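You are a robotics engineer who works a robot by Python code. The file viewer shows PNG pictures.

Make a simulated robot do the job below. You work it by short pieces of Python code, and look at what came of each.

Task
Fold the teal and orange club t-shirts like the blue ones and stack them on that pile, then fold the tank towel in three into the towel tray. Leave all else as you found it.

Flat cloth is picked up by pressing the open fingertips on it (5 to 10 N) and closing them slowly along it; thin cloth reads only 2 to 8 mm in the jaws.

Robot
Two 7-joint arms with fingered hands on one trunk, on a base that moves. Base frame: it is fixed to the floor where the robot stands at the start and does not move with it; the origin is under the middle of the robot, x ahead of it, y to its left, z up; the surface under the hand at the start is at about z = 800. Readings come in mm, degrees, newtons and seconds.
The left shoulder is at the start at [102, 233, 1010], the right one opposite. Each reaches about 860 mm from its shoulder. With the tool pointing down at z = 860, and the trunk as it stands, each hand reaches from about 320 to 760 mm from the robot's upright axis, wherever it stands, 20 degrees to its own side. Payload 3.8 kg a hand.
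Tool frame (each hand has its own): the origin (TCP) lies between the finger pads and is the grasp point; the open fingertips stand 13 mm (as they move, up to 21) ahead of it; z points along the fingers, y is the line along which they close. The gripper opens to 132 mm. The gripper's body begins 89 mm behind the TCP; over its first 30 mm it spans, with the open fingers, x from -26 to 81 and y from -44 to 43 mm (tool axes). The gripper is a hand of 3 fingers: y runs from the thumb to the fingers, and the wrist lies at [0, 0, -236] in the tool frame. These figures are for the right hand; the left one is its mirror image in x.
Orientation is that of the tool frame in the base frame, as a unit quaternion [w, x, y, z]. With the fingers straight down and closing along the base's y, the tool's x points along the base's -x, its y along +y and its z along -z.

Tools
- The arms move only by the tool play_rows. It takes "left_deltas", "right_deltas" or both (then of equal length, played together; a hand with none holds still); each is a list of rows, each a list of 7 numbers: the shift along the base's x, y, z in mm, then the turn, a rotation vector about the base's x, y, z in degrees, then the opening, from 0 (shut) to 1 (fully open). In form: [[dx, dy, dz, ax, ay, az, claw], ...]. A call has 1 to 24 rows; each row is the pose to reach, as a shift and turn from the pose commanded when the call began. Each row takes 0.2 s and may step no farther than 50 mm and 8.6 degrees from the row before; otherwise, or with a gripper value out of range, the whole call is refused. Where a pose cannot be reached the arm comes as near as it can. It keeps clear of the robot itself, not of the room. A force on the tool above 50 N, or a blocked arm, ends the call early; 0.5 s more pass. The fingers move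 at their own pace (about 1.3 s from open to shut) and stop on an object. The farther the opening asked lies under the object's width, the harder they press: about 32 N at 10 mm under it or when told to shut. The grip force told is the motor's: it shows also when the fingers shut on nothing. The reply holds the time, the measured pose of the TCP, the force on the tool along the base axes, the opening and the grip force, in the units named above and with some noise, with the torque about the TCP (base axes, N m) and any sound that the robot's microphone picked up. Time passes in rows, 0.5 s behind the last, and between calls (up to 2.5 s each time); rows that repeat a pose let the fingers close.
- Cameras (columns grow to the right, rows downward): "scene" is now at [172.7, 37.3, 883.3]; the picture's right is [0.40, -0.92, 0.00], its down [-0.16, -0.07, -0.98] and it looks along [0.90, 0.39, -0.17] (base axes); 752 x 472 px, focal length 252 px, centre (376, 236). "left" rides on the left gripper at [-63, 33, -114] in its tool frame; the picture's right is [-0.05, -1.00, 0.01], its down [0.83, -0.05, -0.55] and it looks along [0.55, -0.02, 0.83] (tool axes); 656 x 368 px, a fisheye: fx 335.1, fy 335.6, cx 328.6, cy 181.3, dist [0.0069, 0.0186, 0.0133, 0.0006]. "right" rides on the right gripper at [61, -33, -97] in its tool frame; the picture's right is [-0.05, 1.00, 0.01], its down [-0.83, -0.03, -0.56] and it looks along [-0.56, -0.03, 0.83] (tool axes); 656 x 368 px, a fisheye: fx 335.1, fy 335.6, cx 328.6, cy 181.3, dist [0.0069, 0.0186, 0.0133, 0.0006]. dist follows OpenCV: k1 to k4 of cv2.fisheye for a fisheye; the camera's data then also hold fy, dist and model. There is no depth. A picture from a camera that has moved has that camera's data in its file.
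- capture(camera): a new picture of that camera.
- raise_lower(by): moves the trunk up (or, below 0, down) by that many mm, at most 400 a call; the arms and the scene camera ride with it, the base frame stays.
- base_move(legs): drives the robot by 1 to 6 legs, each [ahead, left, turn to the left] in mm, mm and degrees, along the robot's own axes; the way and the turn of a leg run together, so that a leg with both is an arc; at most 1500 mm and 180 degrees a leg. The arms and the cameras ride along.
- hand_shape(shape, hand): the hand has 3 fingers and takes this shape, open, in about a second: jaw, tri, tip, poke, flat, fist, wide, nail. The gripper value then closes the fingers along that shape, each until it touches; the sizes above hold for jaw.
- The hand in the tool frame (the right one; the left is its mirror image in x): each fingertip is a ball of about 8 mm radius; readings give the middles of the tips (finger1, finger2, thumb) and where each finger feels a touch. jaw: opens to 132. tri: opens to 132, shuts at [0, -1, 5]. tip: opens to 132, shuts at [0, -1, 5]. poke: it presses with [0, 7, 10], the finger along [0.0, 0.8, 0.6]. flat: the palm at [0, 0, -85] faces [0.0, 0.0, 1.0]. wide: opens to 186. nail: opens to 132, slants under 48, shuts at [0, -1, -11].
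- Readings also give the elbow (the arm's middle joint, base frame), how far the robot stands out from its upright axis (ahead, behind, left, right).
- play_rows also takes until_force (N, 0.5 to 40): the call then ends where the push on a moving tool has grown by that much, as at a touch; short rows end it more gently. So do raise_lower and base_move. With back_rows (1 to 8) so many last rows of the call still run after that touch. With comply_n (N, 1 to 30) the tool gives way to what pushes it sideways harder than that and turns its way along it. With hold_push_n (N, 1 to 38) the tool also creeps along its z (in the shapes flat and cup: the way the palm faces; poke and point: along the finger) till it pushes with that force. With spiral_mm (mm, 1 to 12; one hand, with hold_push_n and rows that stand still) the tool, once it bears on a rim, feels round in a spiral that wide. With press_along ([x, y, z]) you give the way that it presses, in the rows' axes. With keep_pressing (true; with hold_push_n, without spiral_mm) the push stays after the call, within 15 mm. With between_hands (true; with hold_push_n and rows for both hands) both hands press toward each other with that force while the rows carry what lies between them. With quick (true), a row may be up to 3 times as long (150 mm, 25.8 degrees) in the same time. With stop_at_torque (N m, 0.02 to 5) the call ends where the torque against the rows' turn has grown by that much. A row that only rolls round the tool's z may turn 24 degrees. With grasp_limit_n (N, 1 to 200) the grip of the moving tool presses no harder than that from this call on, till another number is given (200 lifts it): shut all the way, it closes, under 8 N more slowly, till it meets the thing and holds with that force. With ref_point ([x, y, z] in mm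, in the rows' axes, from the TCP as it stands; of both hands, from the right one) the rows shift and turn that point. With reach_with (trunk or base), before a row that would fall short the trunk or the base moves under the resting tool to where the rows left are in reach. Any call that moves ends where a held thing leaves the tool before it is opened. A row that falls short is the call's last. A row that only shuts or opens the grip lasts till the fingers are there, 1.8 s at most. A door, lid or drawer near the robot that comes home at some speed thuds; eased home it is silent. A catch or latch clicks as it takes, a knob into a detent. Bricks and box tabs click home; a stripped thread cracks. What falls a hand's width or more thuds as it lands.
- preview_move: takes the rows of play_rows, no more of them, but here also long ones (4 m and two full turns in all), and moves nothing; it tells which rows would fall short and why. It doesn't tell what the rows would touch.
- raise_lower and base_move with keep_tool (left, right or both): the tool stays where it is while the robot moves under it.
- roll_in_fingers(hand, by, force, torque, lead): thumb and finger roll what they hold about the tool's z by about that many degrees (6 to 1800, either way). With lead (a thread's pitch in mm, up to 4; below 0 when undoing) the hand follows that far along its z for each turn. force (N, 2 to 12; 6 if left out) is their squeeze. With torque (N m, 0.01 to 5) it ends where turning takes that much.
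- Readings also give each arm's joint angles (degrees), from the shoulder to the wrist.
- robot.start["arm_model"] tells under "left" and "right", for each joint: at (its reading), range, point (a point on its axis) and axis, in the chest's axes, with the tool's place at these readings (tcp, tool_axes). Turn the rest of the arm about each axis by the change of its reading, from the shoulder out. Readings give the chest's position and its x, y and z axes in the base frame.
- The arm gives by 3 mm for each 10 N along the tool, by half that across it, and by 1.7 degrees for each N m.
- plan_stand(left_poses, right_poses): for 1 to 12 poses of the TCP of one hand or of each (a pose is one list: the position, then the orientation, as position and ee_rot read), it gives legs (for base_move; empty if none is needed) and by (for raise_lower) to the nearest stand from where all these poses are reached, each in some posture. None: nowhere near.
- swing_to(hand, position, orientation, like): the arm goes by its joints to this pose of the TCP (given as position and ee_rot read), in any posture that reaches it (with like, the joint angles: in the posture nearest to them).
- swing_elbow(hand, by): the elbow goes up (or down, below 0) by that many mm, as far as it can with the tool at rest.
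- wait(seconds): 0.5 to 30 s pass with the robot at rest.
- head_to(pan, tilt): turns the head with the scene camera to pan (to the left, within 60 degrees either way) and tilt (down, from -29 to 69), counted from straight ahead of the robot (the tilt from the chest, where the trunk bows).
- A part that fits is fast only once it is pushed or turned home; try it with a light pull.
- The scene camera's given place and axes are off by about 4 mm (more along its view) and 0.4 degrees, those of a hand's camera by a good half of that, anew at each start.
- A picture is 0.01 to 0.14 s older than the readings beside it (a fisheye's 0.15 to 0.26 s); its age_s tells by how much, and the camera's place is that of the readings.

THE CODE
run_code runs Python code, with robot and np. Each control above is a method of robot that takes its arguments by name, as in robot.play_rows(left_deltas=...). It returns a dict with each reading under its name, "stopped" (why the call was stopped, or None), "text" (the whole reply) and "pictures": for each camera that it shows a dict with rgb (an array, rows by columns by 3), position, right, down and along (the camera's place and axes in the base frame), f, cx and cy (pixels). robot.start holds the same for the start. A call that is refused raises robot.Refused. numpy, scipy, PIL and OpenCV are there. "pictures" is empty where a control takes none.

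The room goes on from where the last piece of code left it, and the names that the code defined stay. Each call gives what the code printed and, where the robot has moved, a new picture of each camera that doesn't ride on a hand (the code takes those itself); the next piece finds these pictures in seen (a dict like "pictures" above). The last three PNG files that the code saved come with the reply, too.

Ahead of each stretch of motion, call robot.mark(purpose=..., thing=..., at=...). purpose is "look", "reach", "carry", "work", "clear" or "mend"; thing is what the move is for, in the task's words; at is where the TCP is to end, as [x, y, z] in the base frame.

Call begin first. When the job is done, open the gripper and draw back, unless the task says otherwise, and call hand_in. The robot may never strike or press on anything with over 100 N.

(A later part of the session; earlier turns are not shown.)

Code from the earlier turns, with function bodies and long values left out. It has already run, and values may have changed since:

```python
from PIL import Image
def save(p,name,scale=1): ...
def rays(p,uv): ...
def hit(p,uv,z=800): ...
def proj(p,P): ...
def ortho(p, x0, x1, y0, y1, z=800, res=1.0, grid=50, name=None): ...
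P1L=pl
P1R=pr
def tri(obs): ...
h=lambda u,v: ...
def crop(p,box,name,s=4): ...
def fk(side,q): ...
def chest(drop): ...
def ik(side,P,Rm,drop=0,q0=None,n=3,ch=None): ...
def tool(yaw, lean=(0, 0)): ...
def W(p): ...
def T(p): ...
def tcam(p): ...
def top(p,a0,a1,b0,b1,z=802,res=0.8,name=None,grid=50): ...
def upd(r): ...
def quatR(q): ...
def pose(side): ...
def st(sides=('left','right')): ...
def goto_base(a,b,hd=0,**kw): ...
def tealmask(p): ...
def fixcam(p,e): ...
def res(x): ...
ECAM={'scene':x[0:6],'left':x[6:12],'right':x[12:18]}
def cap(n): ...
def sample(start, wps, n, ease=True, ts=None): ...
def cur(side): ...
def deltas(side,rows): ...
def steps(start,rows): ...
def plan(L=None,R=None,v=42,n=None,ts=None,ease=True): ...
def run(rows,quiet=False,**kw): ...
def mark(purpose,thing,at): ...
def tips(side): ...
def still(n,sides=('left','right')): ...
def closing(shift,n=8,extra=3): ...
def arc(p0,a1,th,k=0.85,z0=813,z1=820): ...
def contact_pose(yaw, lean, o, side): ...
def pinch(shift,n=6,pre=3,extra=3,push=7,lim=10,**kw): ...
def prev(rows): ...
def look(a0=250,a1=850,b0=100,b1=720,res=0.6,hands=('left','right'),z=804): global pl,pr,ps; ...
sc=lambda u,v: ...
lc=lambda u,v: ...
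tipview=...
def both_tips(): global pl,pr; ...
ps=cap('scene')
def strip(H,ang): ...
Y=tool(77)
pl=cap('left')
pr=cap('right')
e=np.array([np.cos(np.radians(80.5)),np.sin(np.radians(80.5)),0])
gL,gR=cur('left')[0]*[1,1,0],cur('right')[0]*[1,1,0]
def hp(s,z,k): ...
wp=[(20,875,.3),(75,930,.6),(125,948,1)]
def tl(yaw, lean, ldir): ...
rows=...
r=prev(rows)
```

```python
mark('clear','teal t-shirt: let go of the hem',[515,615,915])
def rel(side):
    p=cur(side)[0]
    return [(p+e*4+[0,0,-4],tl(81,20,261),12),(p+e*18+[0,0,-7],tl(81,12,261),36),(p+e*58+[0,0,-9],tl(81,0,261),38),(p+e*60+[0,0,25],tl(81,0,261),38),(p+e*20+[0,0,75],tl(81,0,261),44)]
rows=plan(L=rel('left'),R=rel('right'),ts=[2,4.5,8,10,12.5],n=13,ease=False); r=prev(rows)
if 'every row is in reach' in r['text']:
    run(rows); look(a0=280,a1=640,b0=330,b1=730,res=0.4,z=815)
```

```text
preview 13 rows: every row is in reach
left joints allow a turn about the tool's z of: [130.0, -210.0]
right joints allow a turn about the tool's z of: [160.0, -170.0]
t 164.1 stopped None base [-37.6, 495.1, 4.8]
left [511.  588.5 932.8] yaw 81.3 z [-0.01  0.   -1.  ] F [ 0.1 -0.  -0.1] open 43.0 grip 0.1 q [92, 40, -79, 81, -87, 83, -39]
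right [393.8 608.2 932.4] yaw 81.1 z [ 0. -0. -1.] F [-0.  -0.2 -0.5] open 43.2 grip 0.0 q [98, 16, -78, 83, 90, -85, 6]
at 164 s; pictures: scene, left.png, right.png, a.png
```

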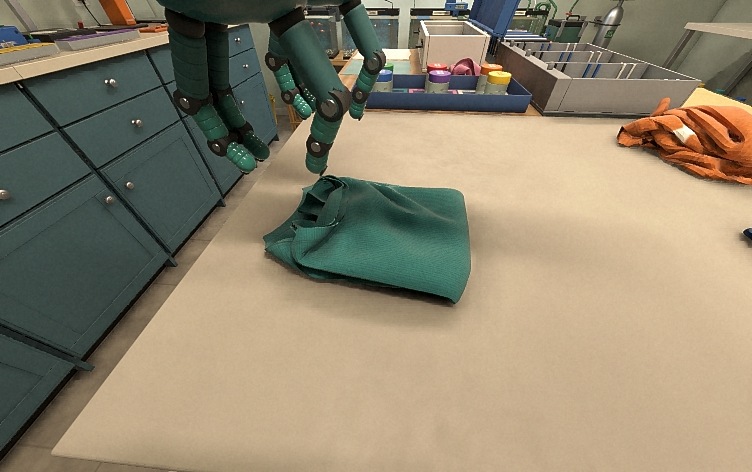

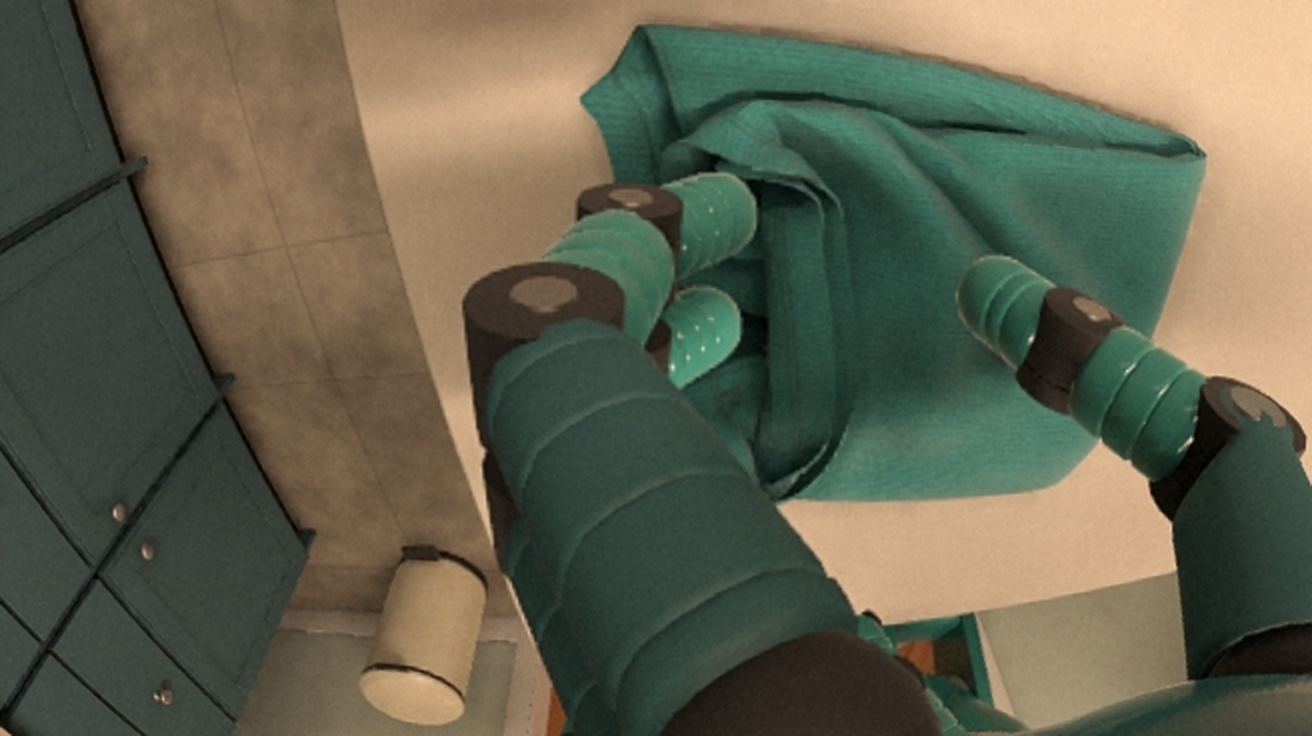

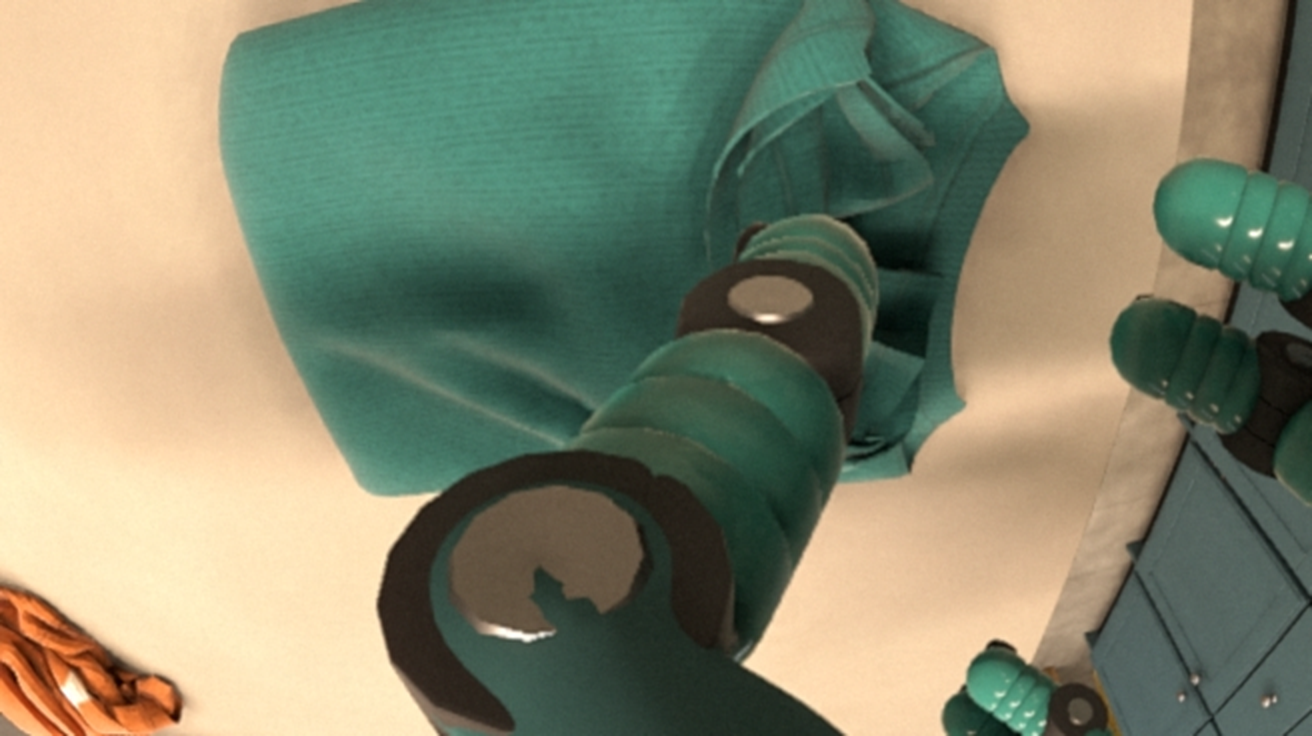

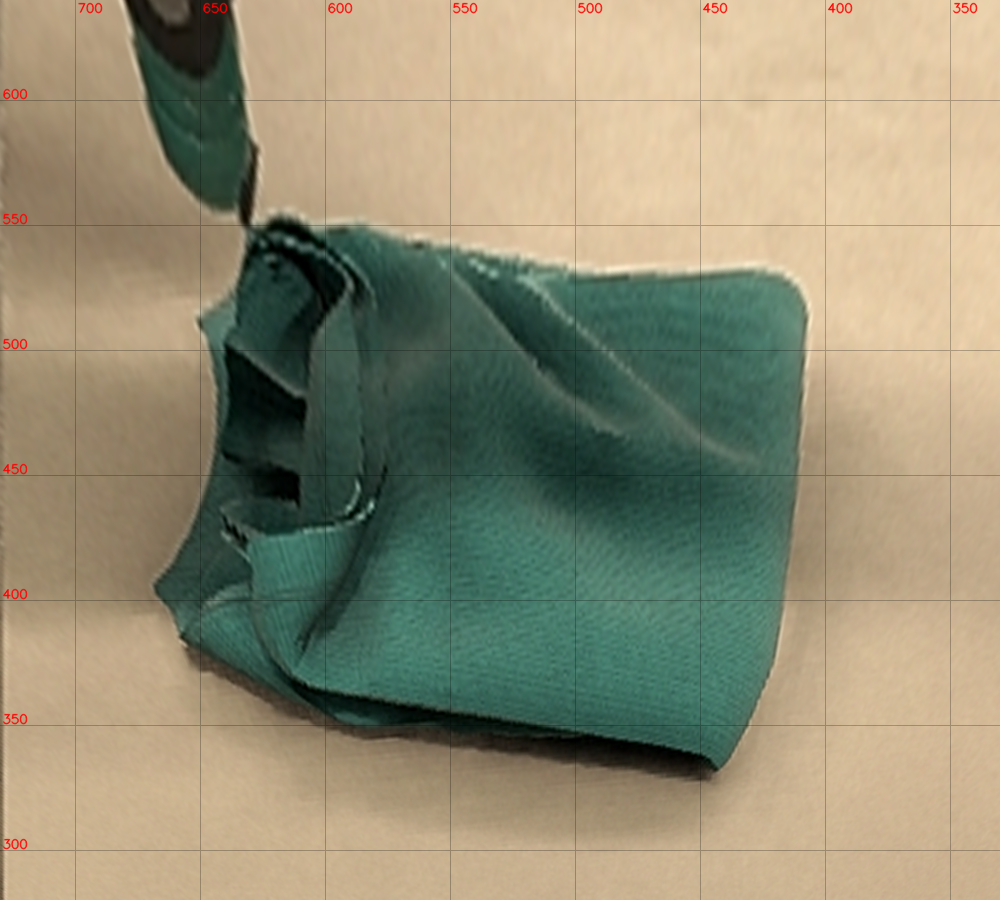

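```python
def fx(p,n): return fixcam(p,ECAM[n])
a=top(fx(P1L,'left'),220,540,-200,80,z=831,res=0.45,grid=25); b=top(fx(P1R,'right'),220,540,-200,80,z=828,res=0.45,grid=25)
Image.fromarray(np.hstack([a,b])).save('b.png')
tS,tL,tR=tcam(ps),tcam(pl),tcam(pr)
print('far fold corner',tri([(tS,(462,192)),(tL,h(1200,158)),(tR,h(365,490))]))
print('near fold corner',tri([(tS,(458,301)),(tR,h(238,36))]))
print('hem tuft',tri([(tS,(326,177)),(tL,h(755,175))]))
a=top(pl,300,580,380,690,z=822,res=0.45,grid=25); b=top(pr,300,580,380,690,z=822,res=0.45,grid=25)
Image.fromarray(np.hstack([a,b])).save('c.png')
```

```text
far fold corner (array([507.1, 412. , 825.1]), [0.5, 2.3, 2.5])
near fold corner (array([332.1, 442. , 817.2]), [2.0, 2.0])
hem tuft (array([504.4, 601.8, 842.7]), [5.6, 5.6])
at 164 s; pictures: b.png, c.png
```

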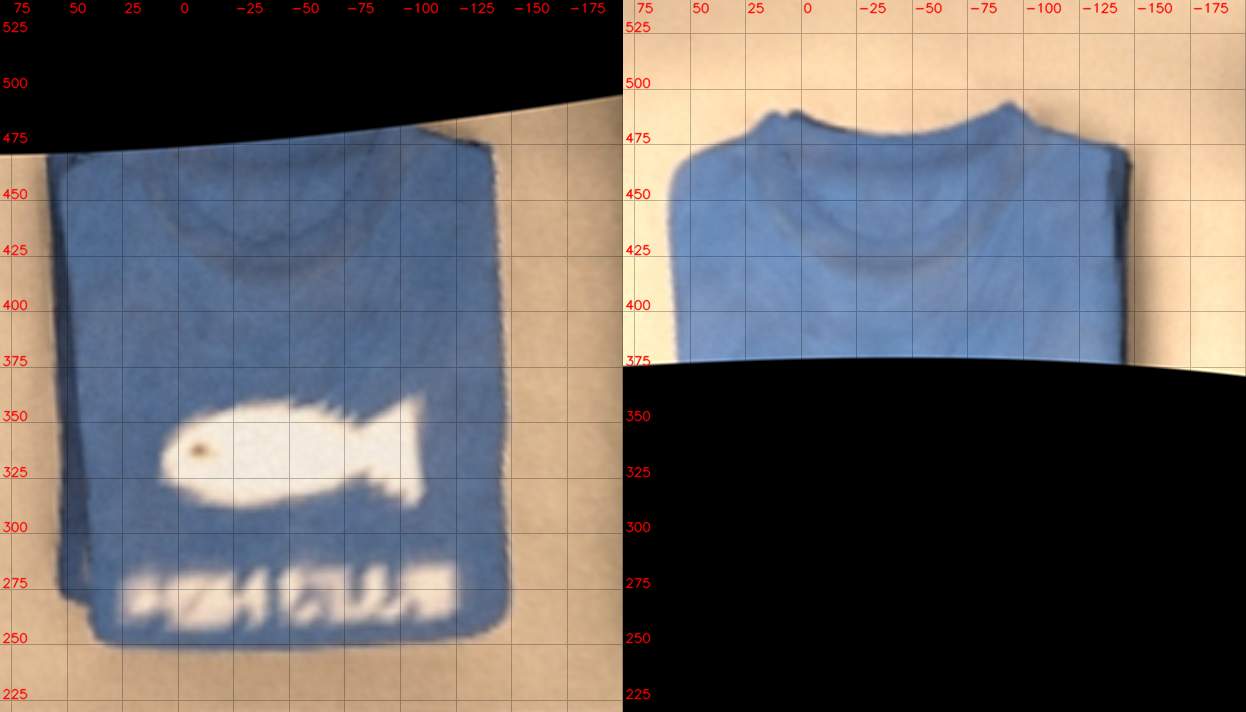

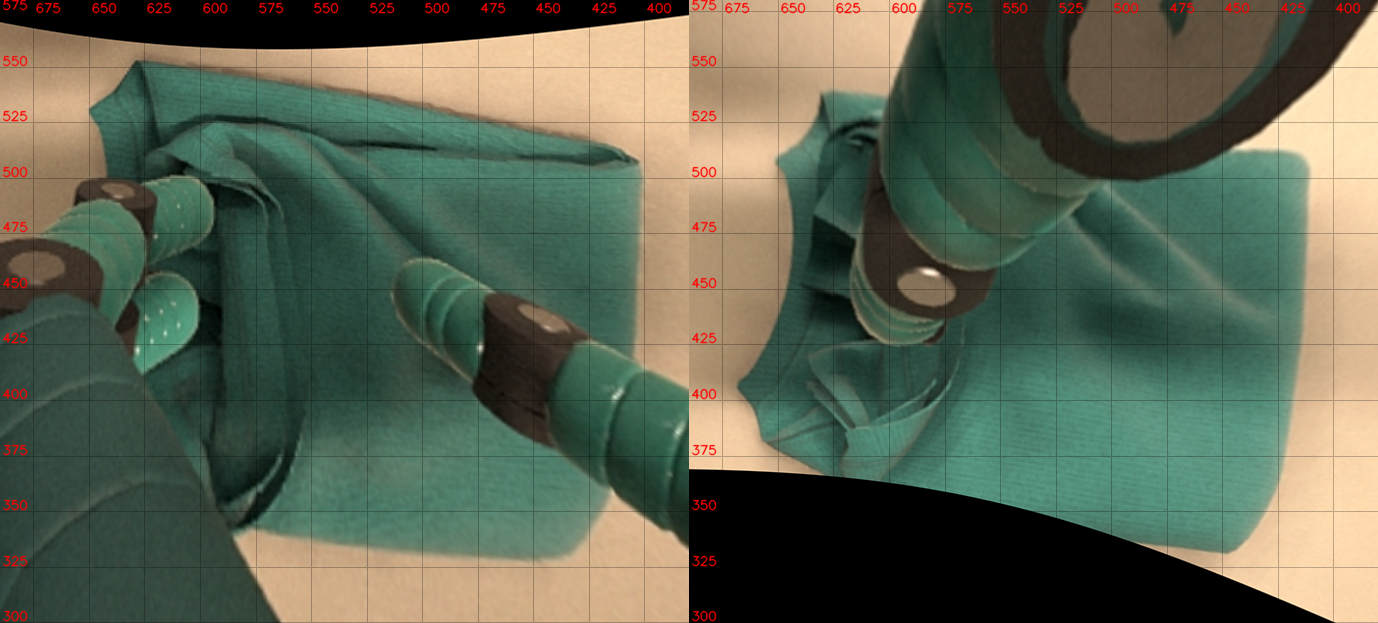

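```python
SP=strip((421,417),83); Y=tool(83)
mark('reach','teal t-shirt: the folded edge of the bundle',SP(22,59,818))
rows=plan(L=[(SP(70,59,915),Y,50),(SP(22,59,848),Y,50)],R=[(SP(70,-59,915),Y,50),(SP(24,-59,848),Y,50)],v=36); r=prev(rows)
if 'every row is in reach' in r['text']:
    run(rows); pl=cap('left'); pr=cap('right')
    Image.fromarray(np.hstack([tipview('left',pl,None,z=818)[:700,:700],tipview('right',pr,None,z=818)[:700,:700]])).save('a.png')
```

```text
preview 7 rows: every row is in reach
left joints allow a turn about the tool's z of: [140.0, -200.0]
right joints allow a turn about the tool's z of: [170.0, -180.0]
t 165.9 stopped None base [-37.5, 495.1, 4.8]
left [482.9 432.  848.7] yaw 82.8 z [ 0.   -0.01 -1.  ] F [0.  0.3 0.1] open 49.3 grip 0.0 q [91, 14, -83, 63, -92, 77, -30]
right [366.3 448.4 848.8] yaw 83.0 z [-0. -0. -1.] F [-0.2 -0.2 -0.4] open 49.0 grip 0.1 q [84, 40, -84, 111, 79, -78, 6]
at 166 s; pictures: scene, a.png
```

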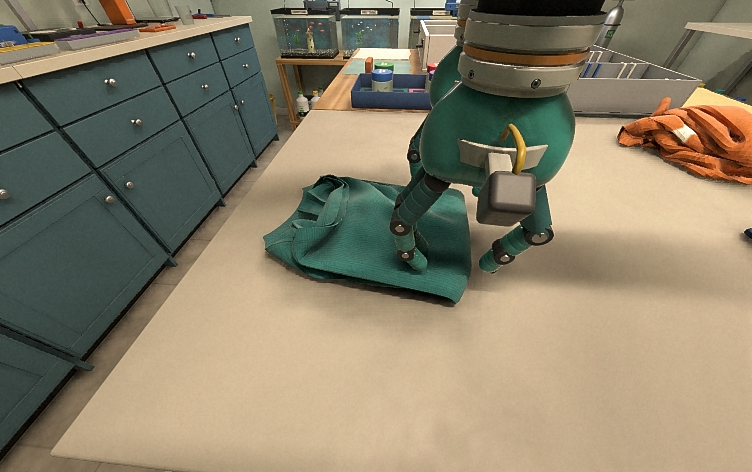

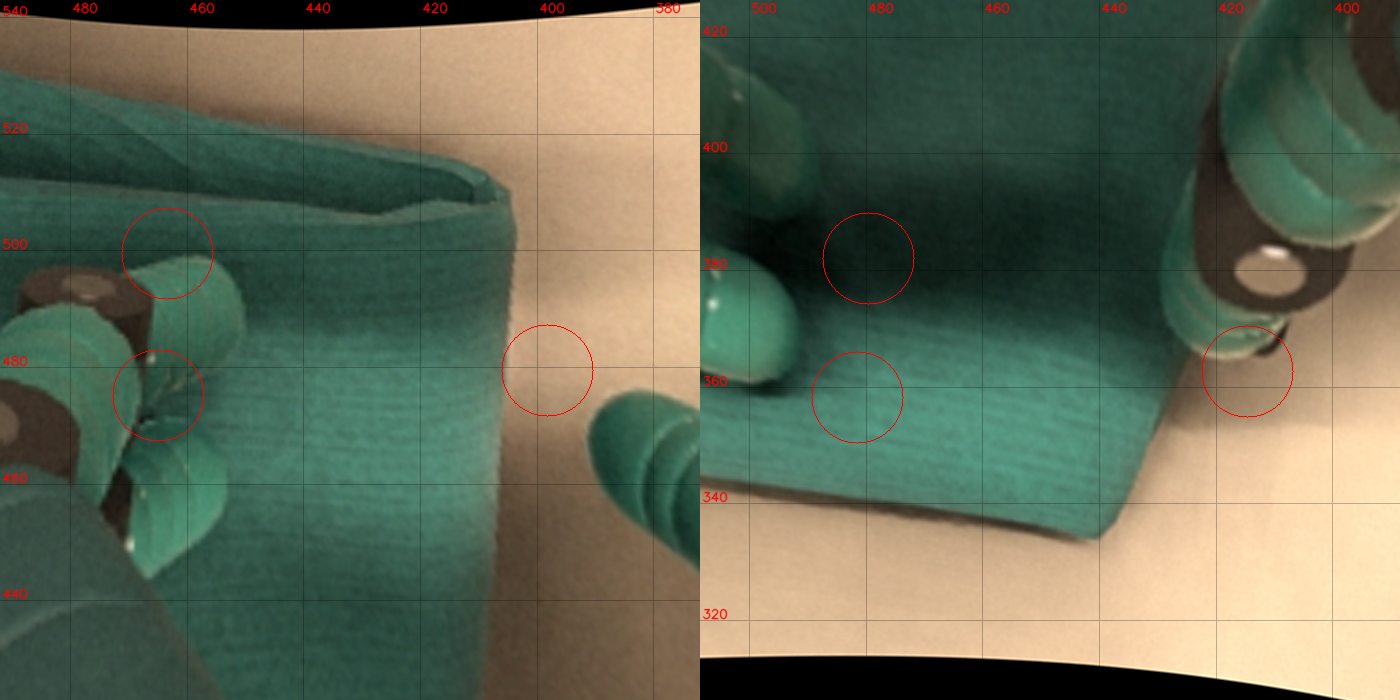

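```python
run(plan(L=[([479,429,821],Y,50)],R=[([363,447,821],Y,50)],n=3),quiet=True)
pinch({'left':[2,17,0],'right':[2,17,0]},n=8,pre=3,lim=18,push=7)
look(a0=280,a1=640,b0=330,b1=730,res=0.4,z=815)
```

```text
left joints allow a turn about the tool's z of: [140.0, -200.0]
right joints allow a turn about the tool's z of: [180.0, -180.0]
left joints allow a turn about the tool's z of: [140.0, -200.0]
right joints allow a turn about the tool's z of: [180.0, -180.0]
t 170.2 stopped None base [-37.5, 495.1, 4.8]
left [480.8 445.9 820.9] yaw 83.4 z [ 0.  0. -1.] F [-0.9  1.7  5.8] open 5.3 grip 17.7 q [89, 14, -85, 64, -94, 75, -30]
right [364.4 463.9 819.8] yaw 82.9 z [ 0. -0. -1.] F [ 0.1 -2.   7.2] open 13.4 grip 18.1 q [81, 36, -85, 107, 76, -77, 7]
left [[-11.6, 9.9, 5.0], [12.3, 10.1, 5.1], [-0.1, -12.3, 3.5]]
right [[12.4, 10.1, 3.2], [-11.8, 11.1, 3.4], [0.0, -10.8, 1.7]]
at 171 s; pictures: scene, left.png, right.png, a.png
```

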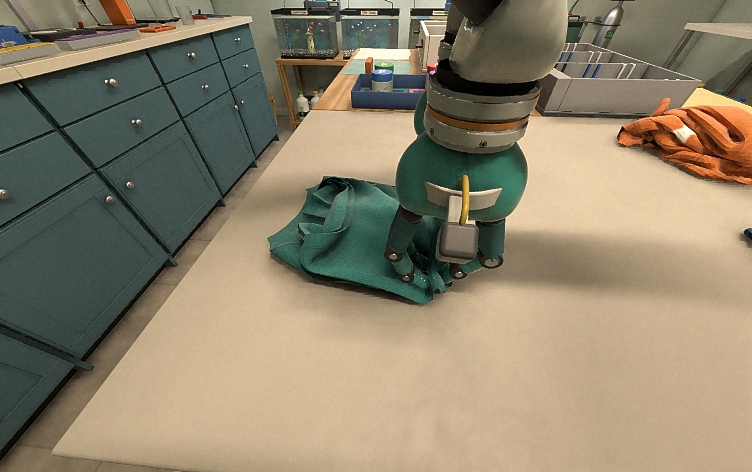

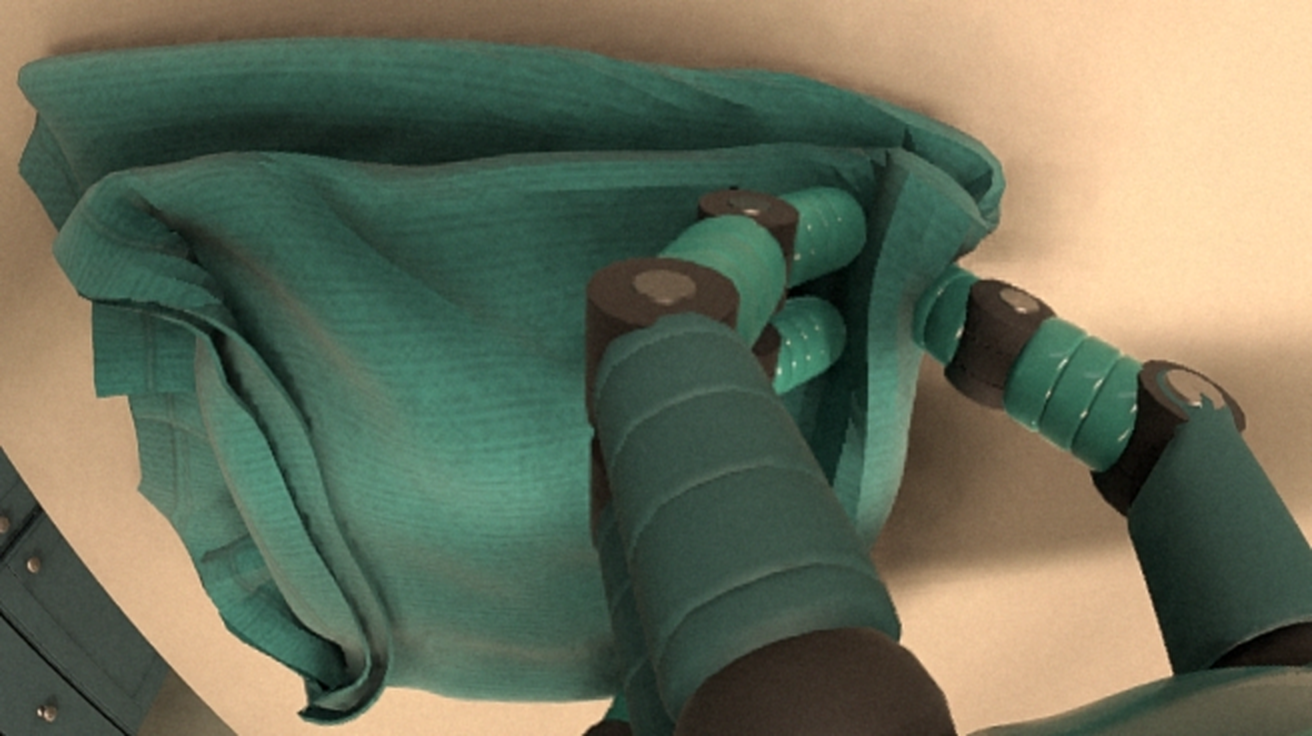

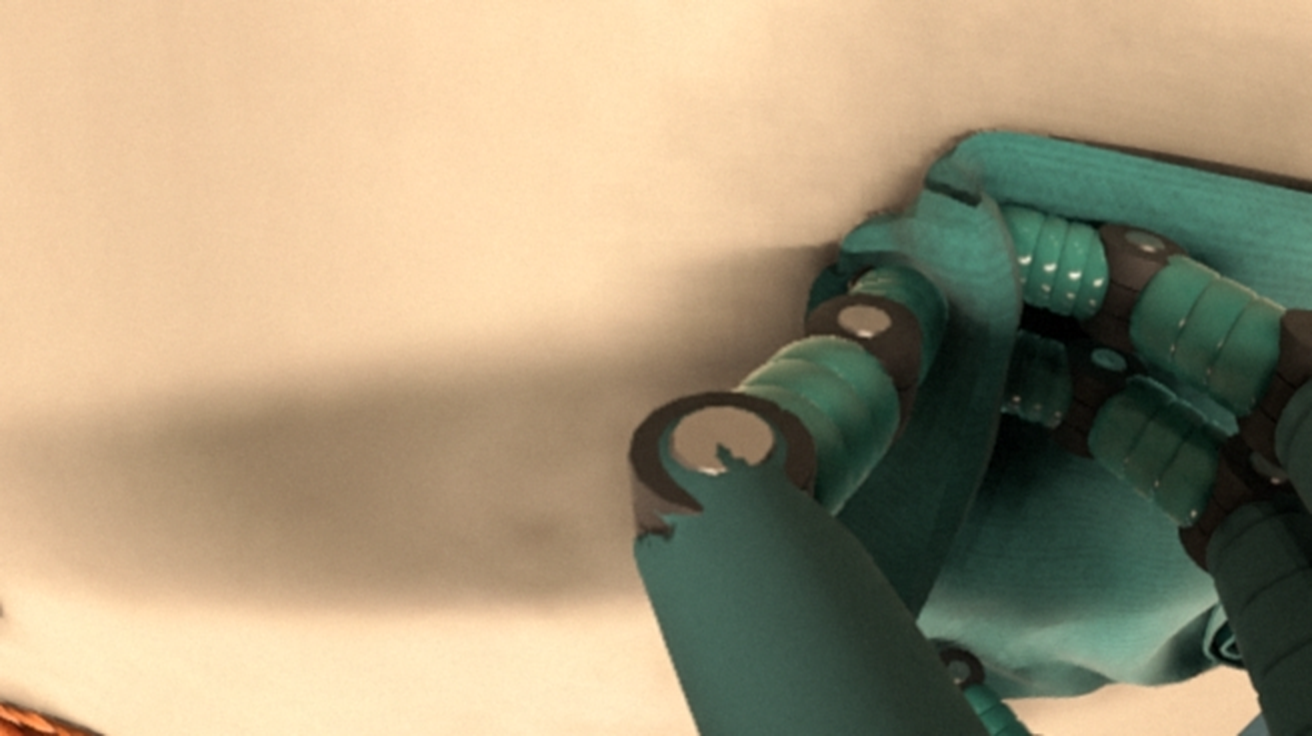

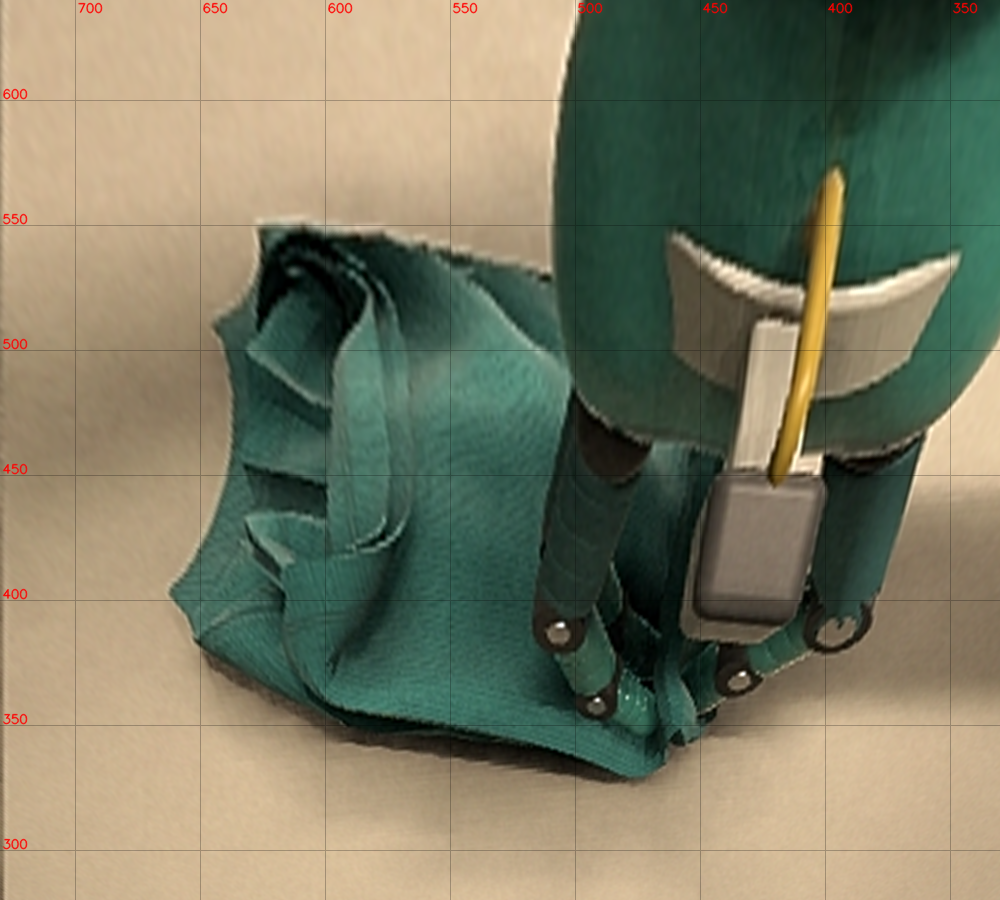

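```python
def pair(mid,yaw,half,lean=0,ldir=0,o=0):
    n=np.array([np.sin(np.radians(yaw)),-np.cos(np.radians(yaw)),0]); Rm=tl(yaw,lean,ldir)
    return (np.array(mid)+half*n,Rm,o),(np.array(mid)-half*n,Rm,o)
def plan2(ws,**kw): return plan(L=[w[0] for w in ws],R=[w[1] for w in ws],**kw)
mark('carry','teal t-shirt: onto the blue pile',[280,10,860])
rows=plan2([pair([426,478,900],82,59),pair([432,520,1000],82,59),pair([434,530,1085],82,59)],v=30); r=prev(rows)
if 'every row is in reach' in r['text']:
    run(rows); ps=cap('scene'); pl=cap('left'); pr=cap('right'); save(pl,'left.png',2); save(pr,'right.png',2)
```

```text
preview 12 rows: every row is in reach
left joints allow a turn about the tool's z of: [130.0, -210.0]
right joints allow a turn about the tool's z of: [170.0, -180.0]
t 174.2 stopped None base [-37.5, 495.1, 4.8]
left [ 492.3  521.9 1082.6] yaw 82.0 z [-0.01  0.01 -1.  ] F [-0.3  0.4 -0.6] open 5.3 grip 17.7 q [107, 35, -73, 75, -78, 97, -34]
right [ 375.9  538.5 1082.2] yaw 82.2 z [-0.01  0.   -1.  ] F [ 0.3 -0.  -0.7] open 11.4 grip 18.1 q [106, 32, -66, 96, 103, -98, 7]
at 174 s; pictures: scene, left.png, right.png
```

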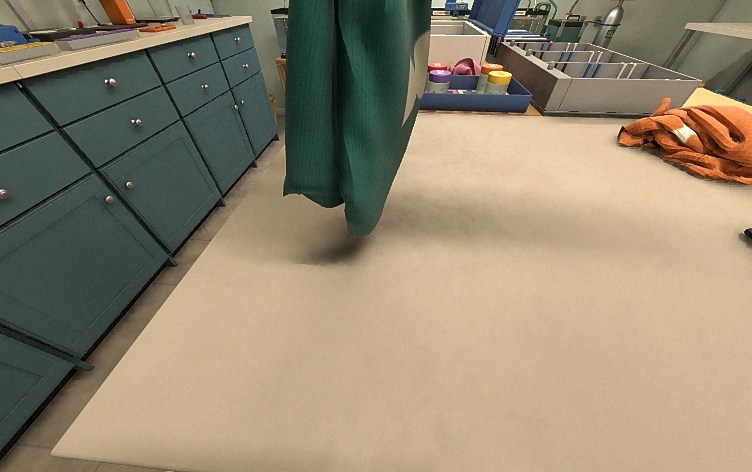

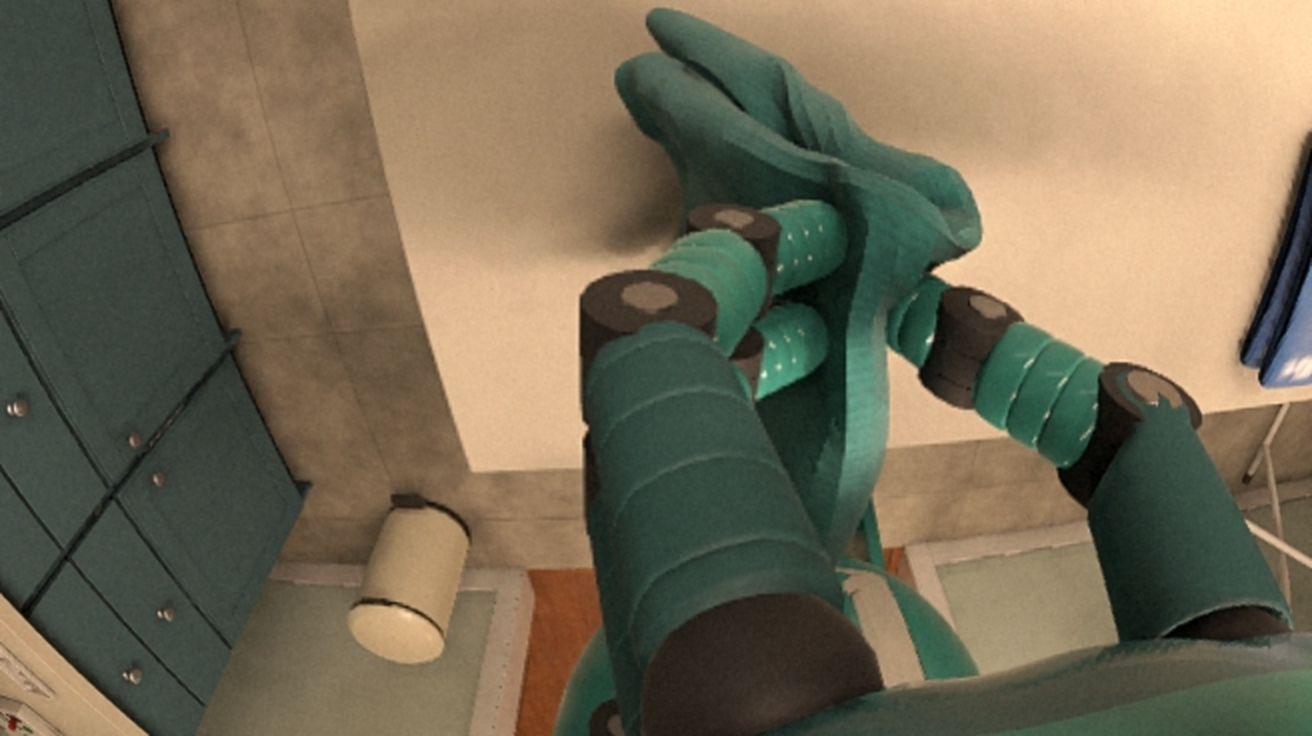

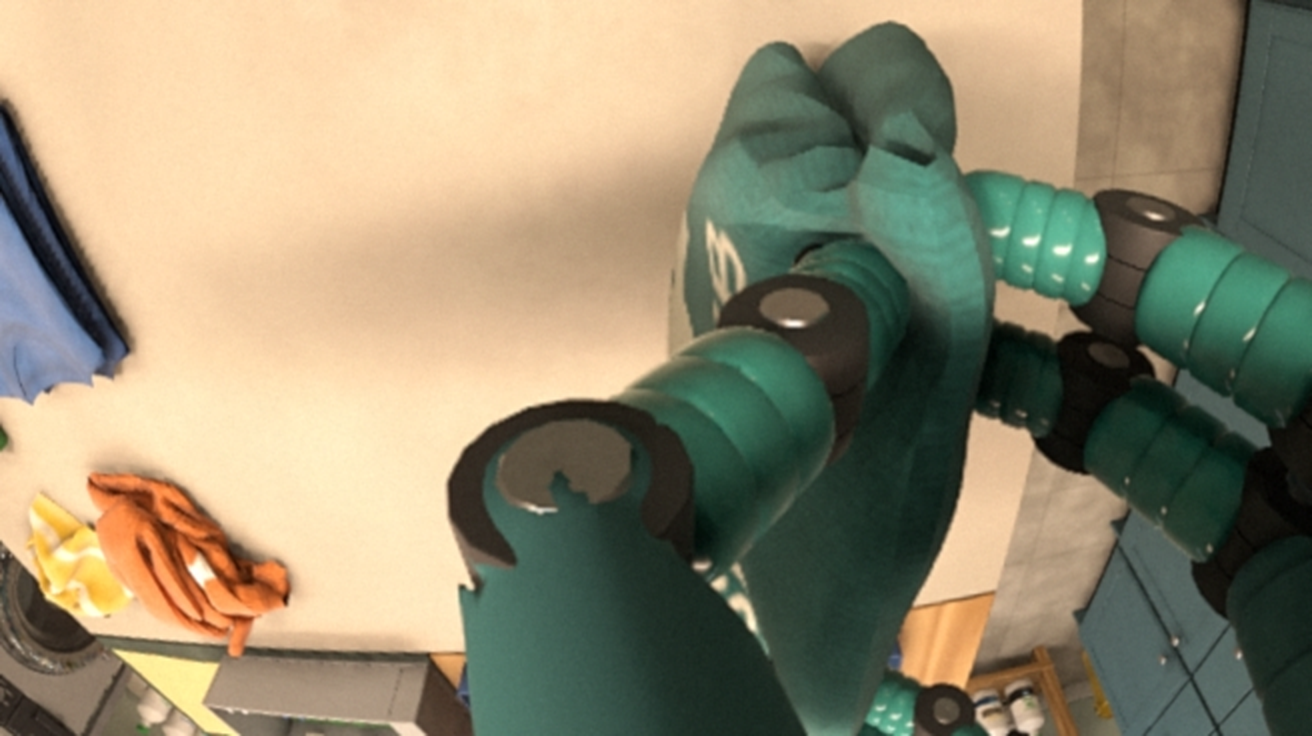

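```python
rows=plan2([pair([465,510,1105],115,59),pair([520,500,1115],150,59),pair([575,497,1118],182,59)],v=30); r=prev(rows)
if 'every row is in reach' in r['text']:
    r=run(rows)
    if not r['stopped']:
        r=goto_base(-105,-44); st(); ps=cap('scene'); pl=cap('left'); pr=cap('right'); save(pl,'left.png',2); save(pr,'right.png',2)
```

```text
preview 16 rows: every row is in reach
left joints allow a turn about the tool's z of: [210.0, -130.0]
right joints allow a turn about the tool's z of: [310.0, -30.0]
t 178.9 stopped None base [-37.5, 495.1, 4.8]
left [ 573.2  555.5 1117. ] yaw -178.1 z [ 0.  0. -1.] F [0.  0.1 0.4] open 5.4 grip 18.0 q [113, 28, -79, 46, -75, 99, 44]
right [ 576.6  438.4 1117.8] yaw -178.1 z [ 0.    0.01 -1.  ] F [-0.6 -0.9  0.6] open 11.0 grip 17.9 q [108, 28, -66, 46, 93, -105, -140]
t 184.3 stopped None base [-106.1, -43.4, 4.5]
left [ 464.2   17.6 1117.4] yaw -178.5 z [ 0.  0. -1.] F [0.2 0.4 0.2] open 5.4 grip 17.8 q [113, 28, -79, 46, -75, 99, 44]
right [ 467.4 -100.8 1118. ] yaw -178.5 z [ 0.    0.01 -1.  ] F [-0.5 -0.8  0.4] open 11.0 grip 18.1 q [108, 28, -66, 46, 93, -105, -140]
at 185 s; pictures: scene, left.png, right.png
```

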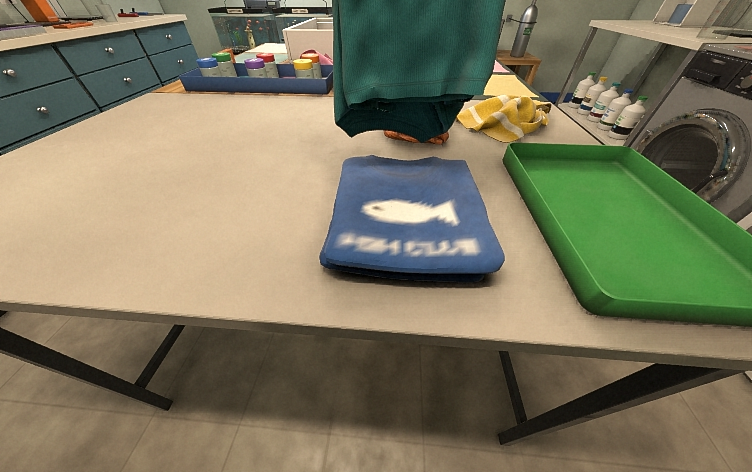

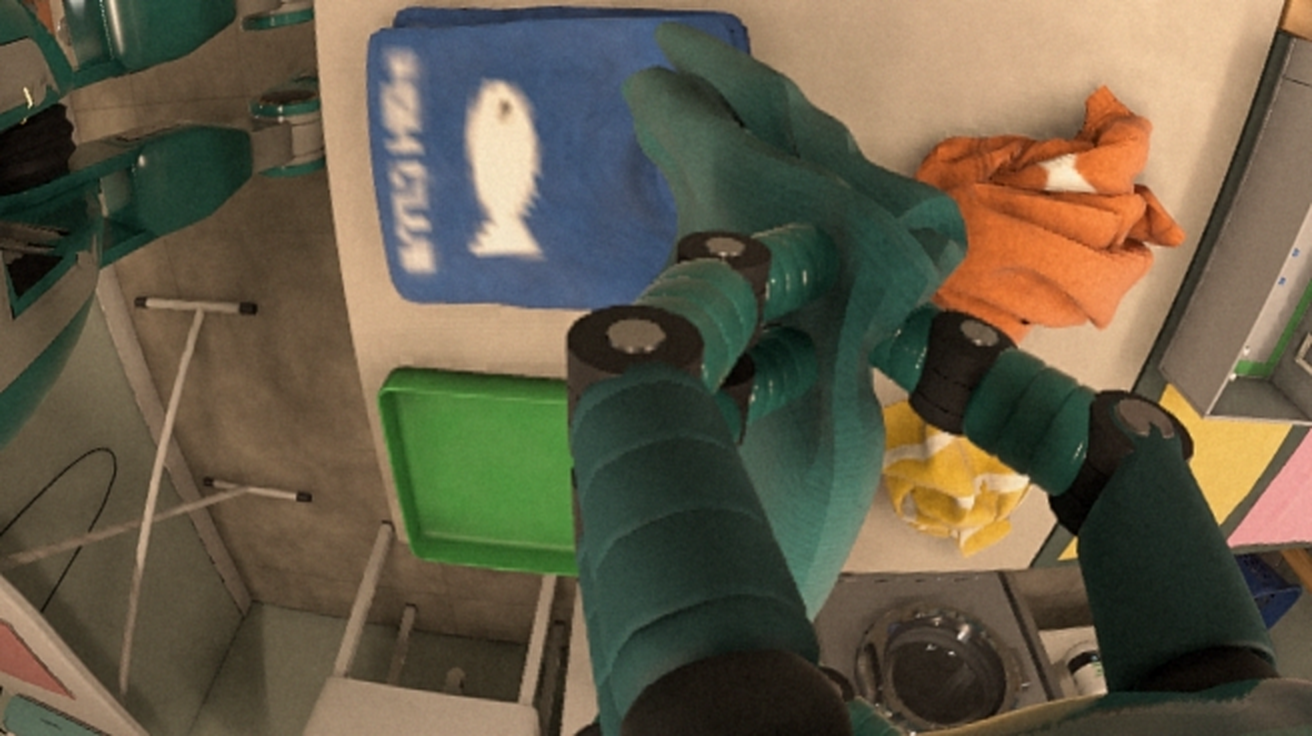

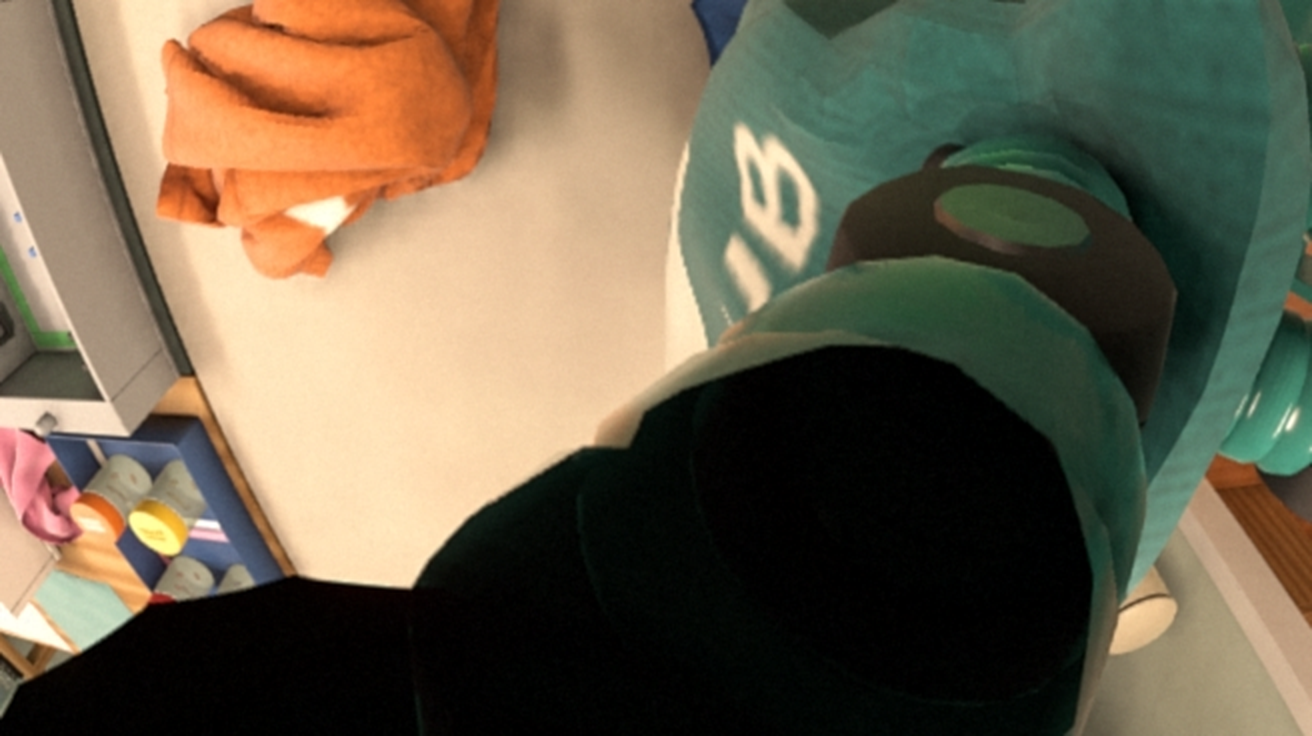

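```python
tS,tL=tcam(ps),tcam(pl)
def hita(p,uv,a):
    d=rays(p,uv); o=p['position']; return o+d*((a-o[0])/d[:,0])[:,None]
for a in (440,460,480): print(a,hita(tS,[(351,137),(423,143),(335,125),(447,130),(484,94),(345,100),(334,20),(502,20)],a).round(0).tolist())
print(tri([(tS,(335,122)),(tL,h(662,28))]),tri([(tS,(346,100)),(tL,h(628,85))]))
print(hit(tS,[(320,260),(503,262),(344,160),(465,160),(371,155),(434,157)],830).round(0))
crop(ps,(300,0,540,180),'a.png',5)
```

```text
440 [[440.0, 37.0, 881.0], [440.0, -66.0, 876.0], [440.0, 58.0, 898.0], [440.0, -96.0, 896.0], [440.0, -132.0, 941.0], [440.0, 41.0, 930.0], [440.0, 46.0, 1009.0], [440.0, -129.0, 1010.0]]
460 [[460.0, 41.0, 872.0], [460.0, -68.0, 867.0], [460.0, 63.0, 890.0], [460.0, -100.0, 888.0], [460.0, -138.0, 935.0], [460.0, 45.0, 924.0], [460.0, 51.0, 1007.0], [460.0, -135.0, 1008.0]]
480 [[480.0, 44.0, 864.0], [480.0, -70.0, 858.0], [480.0, 68.0, 882.0], [480.0, -103.0, 880.0], [480.0, -143.0, 930.0], [480.0, 49.0, 918.0], [480.0, 55.0, 1006.0], [480.0, -141.0, 1007.0]]
(array([427.2,  54.1, 906.7]), [0.6, 0.6]) (array([414. ,  32.5, 938.4]), [2.5, 2.5])
[[ 254.   45.  830.]
 [ 267. -147.  830.]
 [ 467.   57.  830.]
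 [ 484. -143.  830.]
 [ 488.   14.  830.]
 [ 490.  -93.  830.]]
at 185 s; pictures: a.png
```

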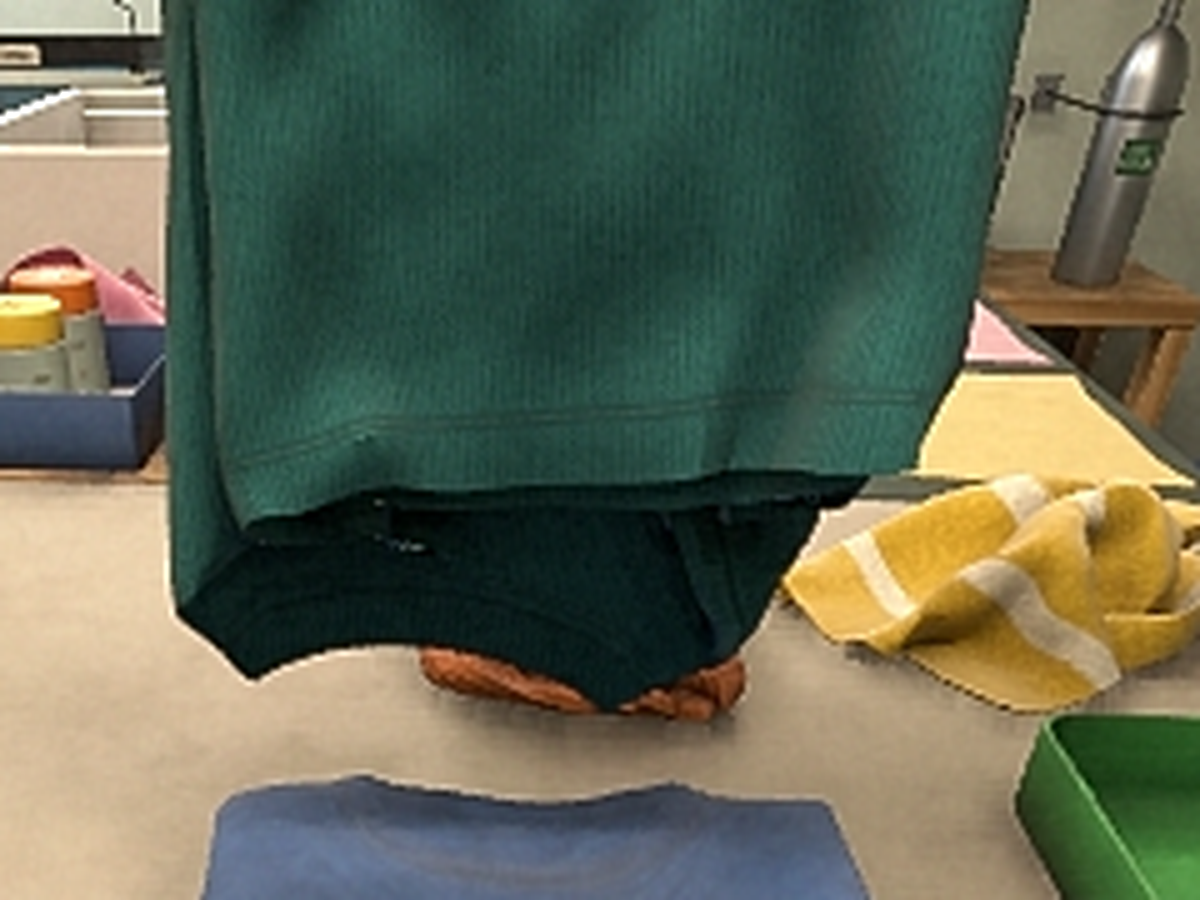

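```python
ws=[pair([500,-62,1090],182,59,16,0),pair([492,-62,1068],182,59,18,0),pair([455,-61,1052],182,59,18,0),pair([380,-58,1003],182,59,18,0)]
rows=plan2(ws,v=22); r=prev(rows)
if 'every row is in reach' in r['text']:
    run(rows); ps=cap('scene'); pl=cap('left'); pr=cap('right'); save(pl,'left.png',2); save(pr,'right.png',2)
```

```text
preview 15 rows: every row is in reach
left joints allow a turn about the tool's z of: [250.0, -90.0]
right joints allow a turn about the tool's z of: [290.0, -70.0]
t 188.7 stopped None base [-106.2, -43.6, 4.5]
left [3.7710e+02 7.0000e-01 1.0035e+03] yaw -177.5 z [ 0.31 -0.   -0.95] F [-0.1  0.4  0.5] open 5.1 grip 18.2 q [106, 43, -86, 103, -96, 76, 86]
right [ 382.3 -117.9 1003.2] yaw -177.7 z [ 0.31 -0.   -0.95] F [-1.3 -1.1  0.7] open 10.4 grip 18.1 q [92, 48, -69, 106, 76, -88, -105]
at 189 s; pictures: scene, left.png, right.png
```

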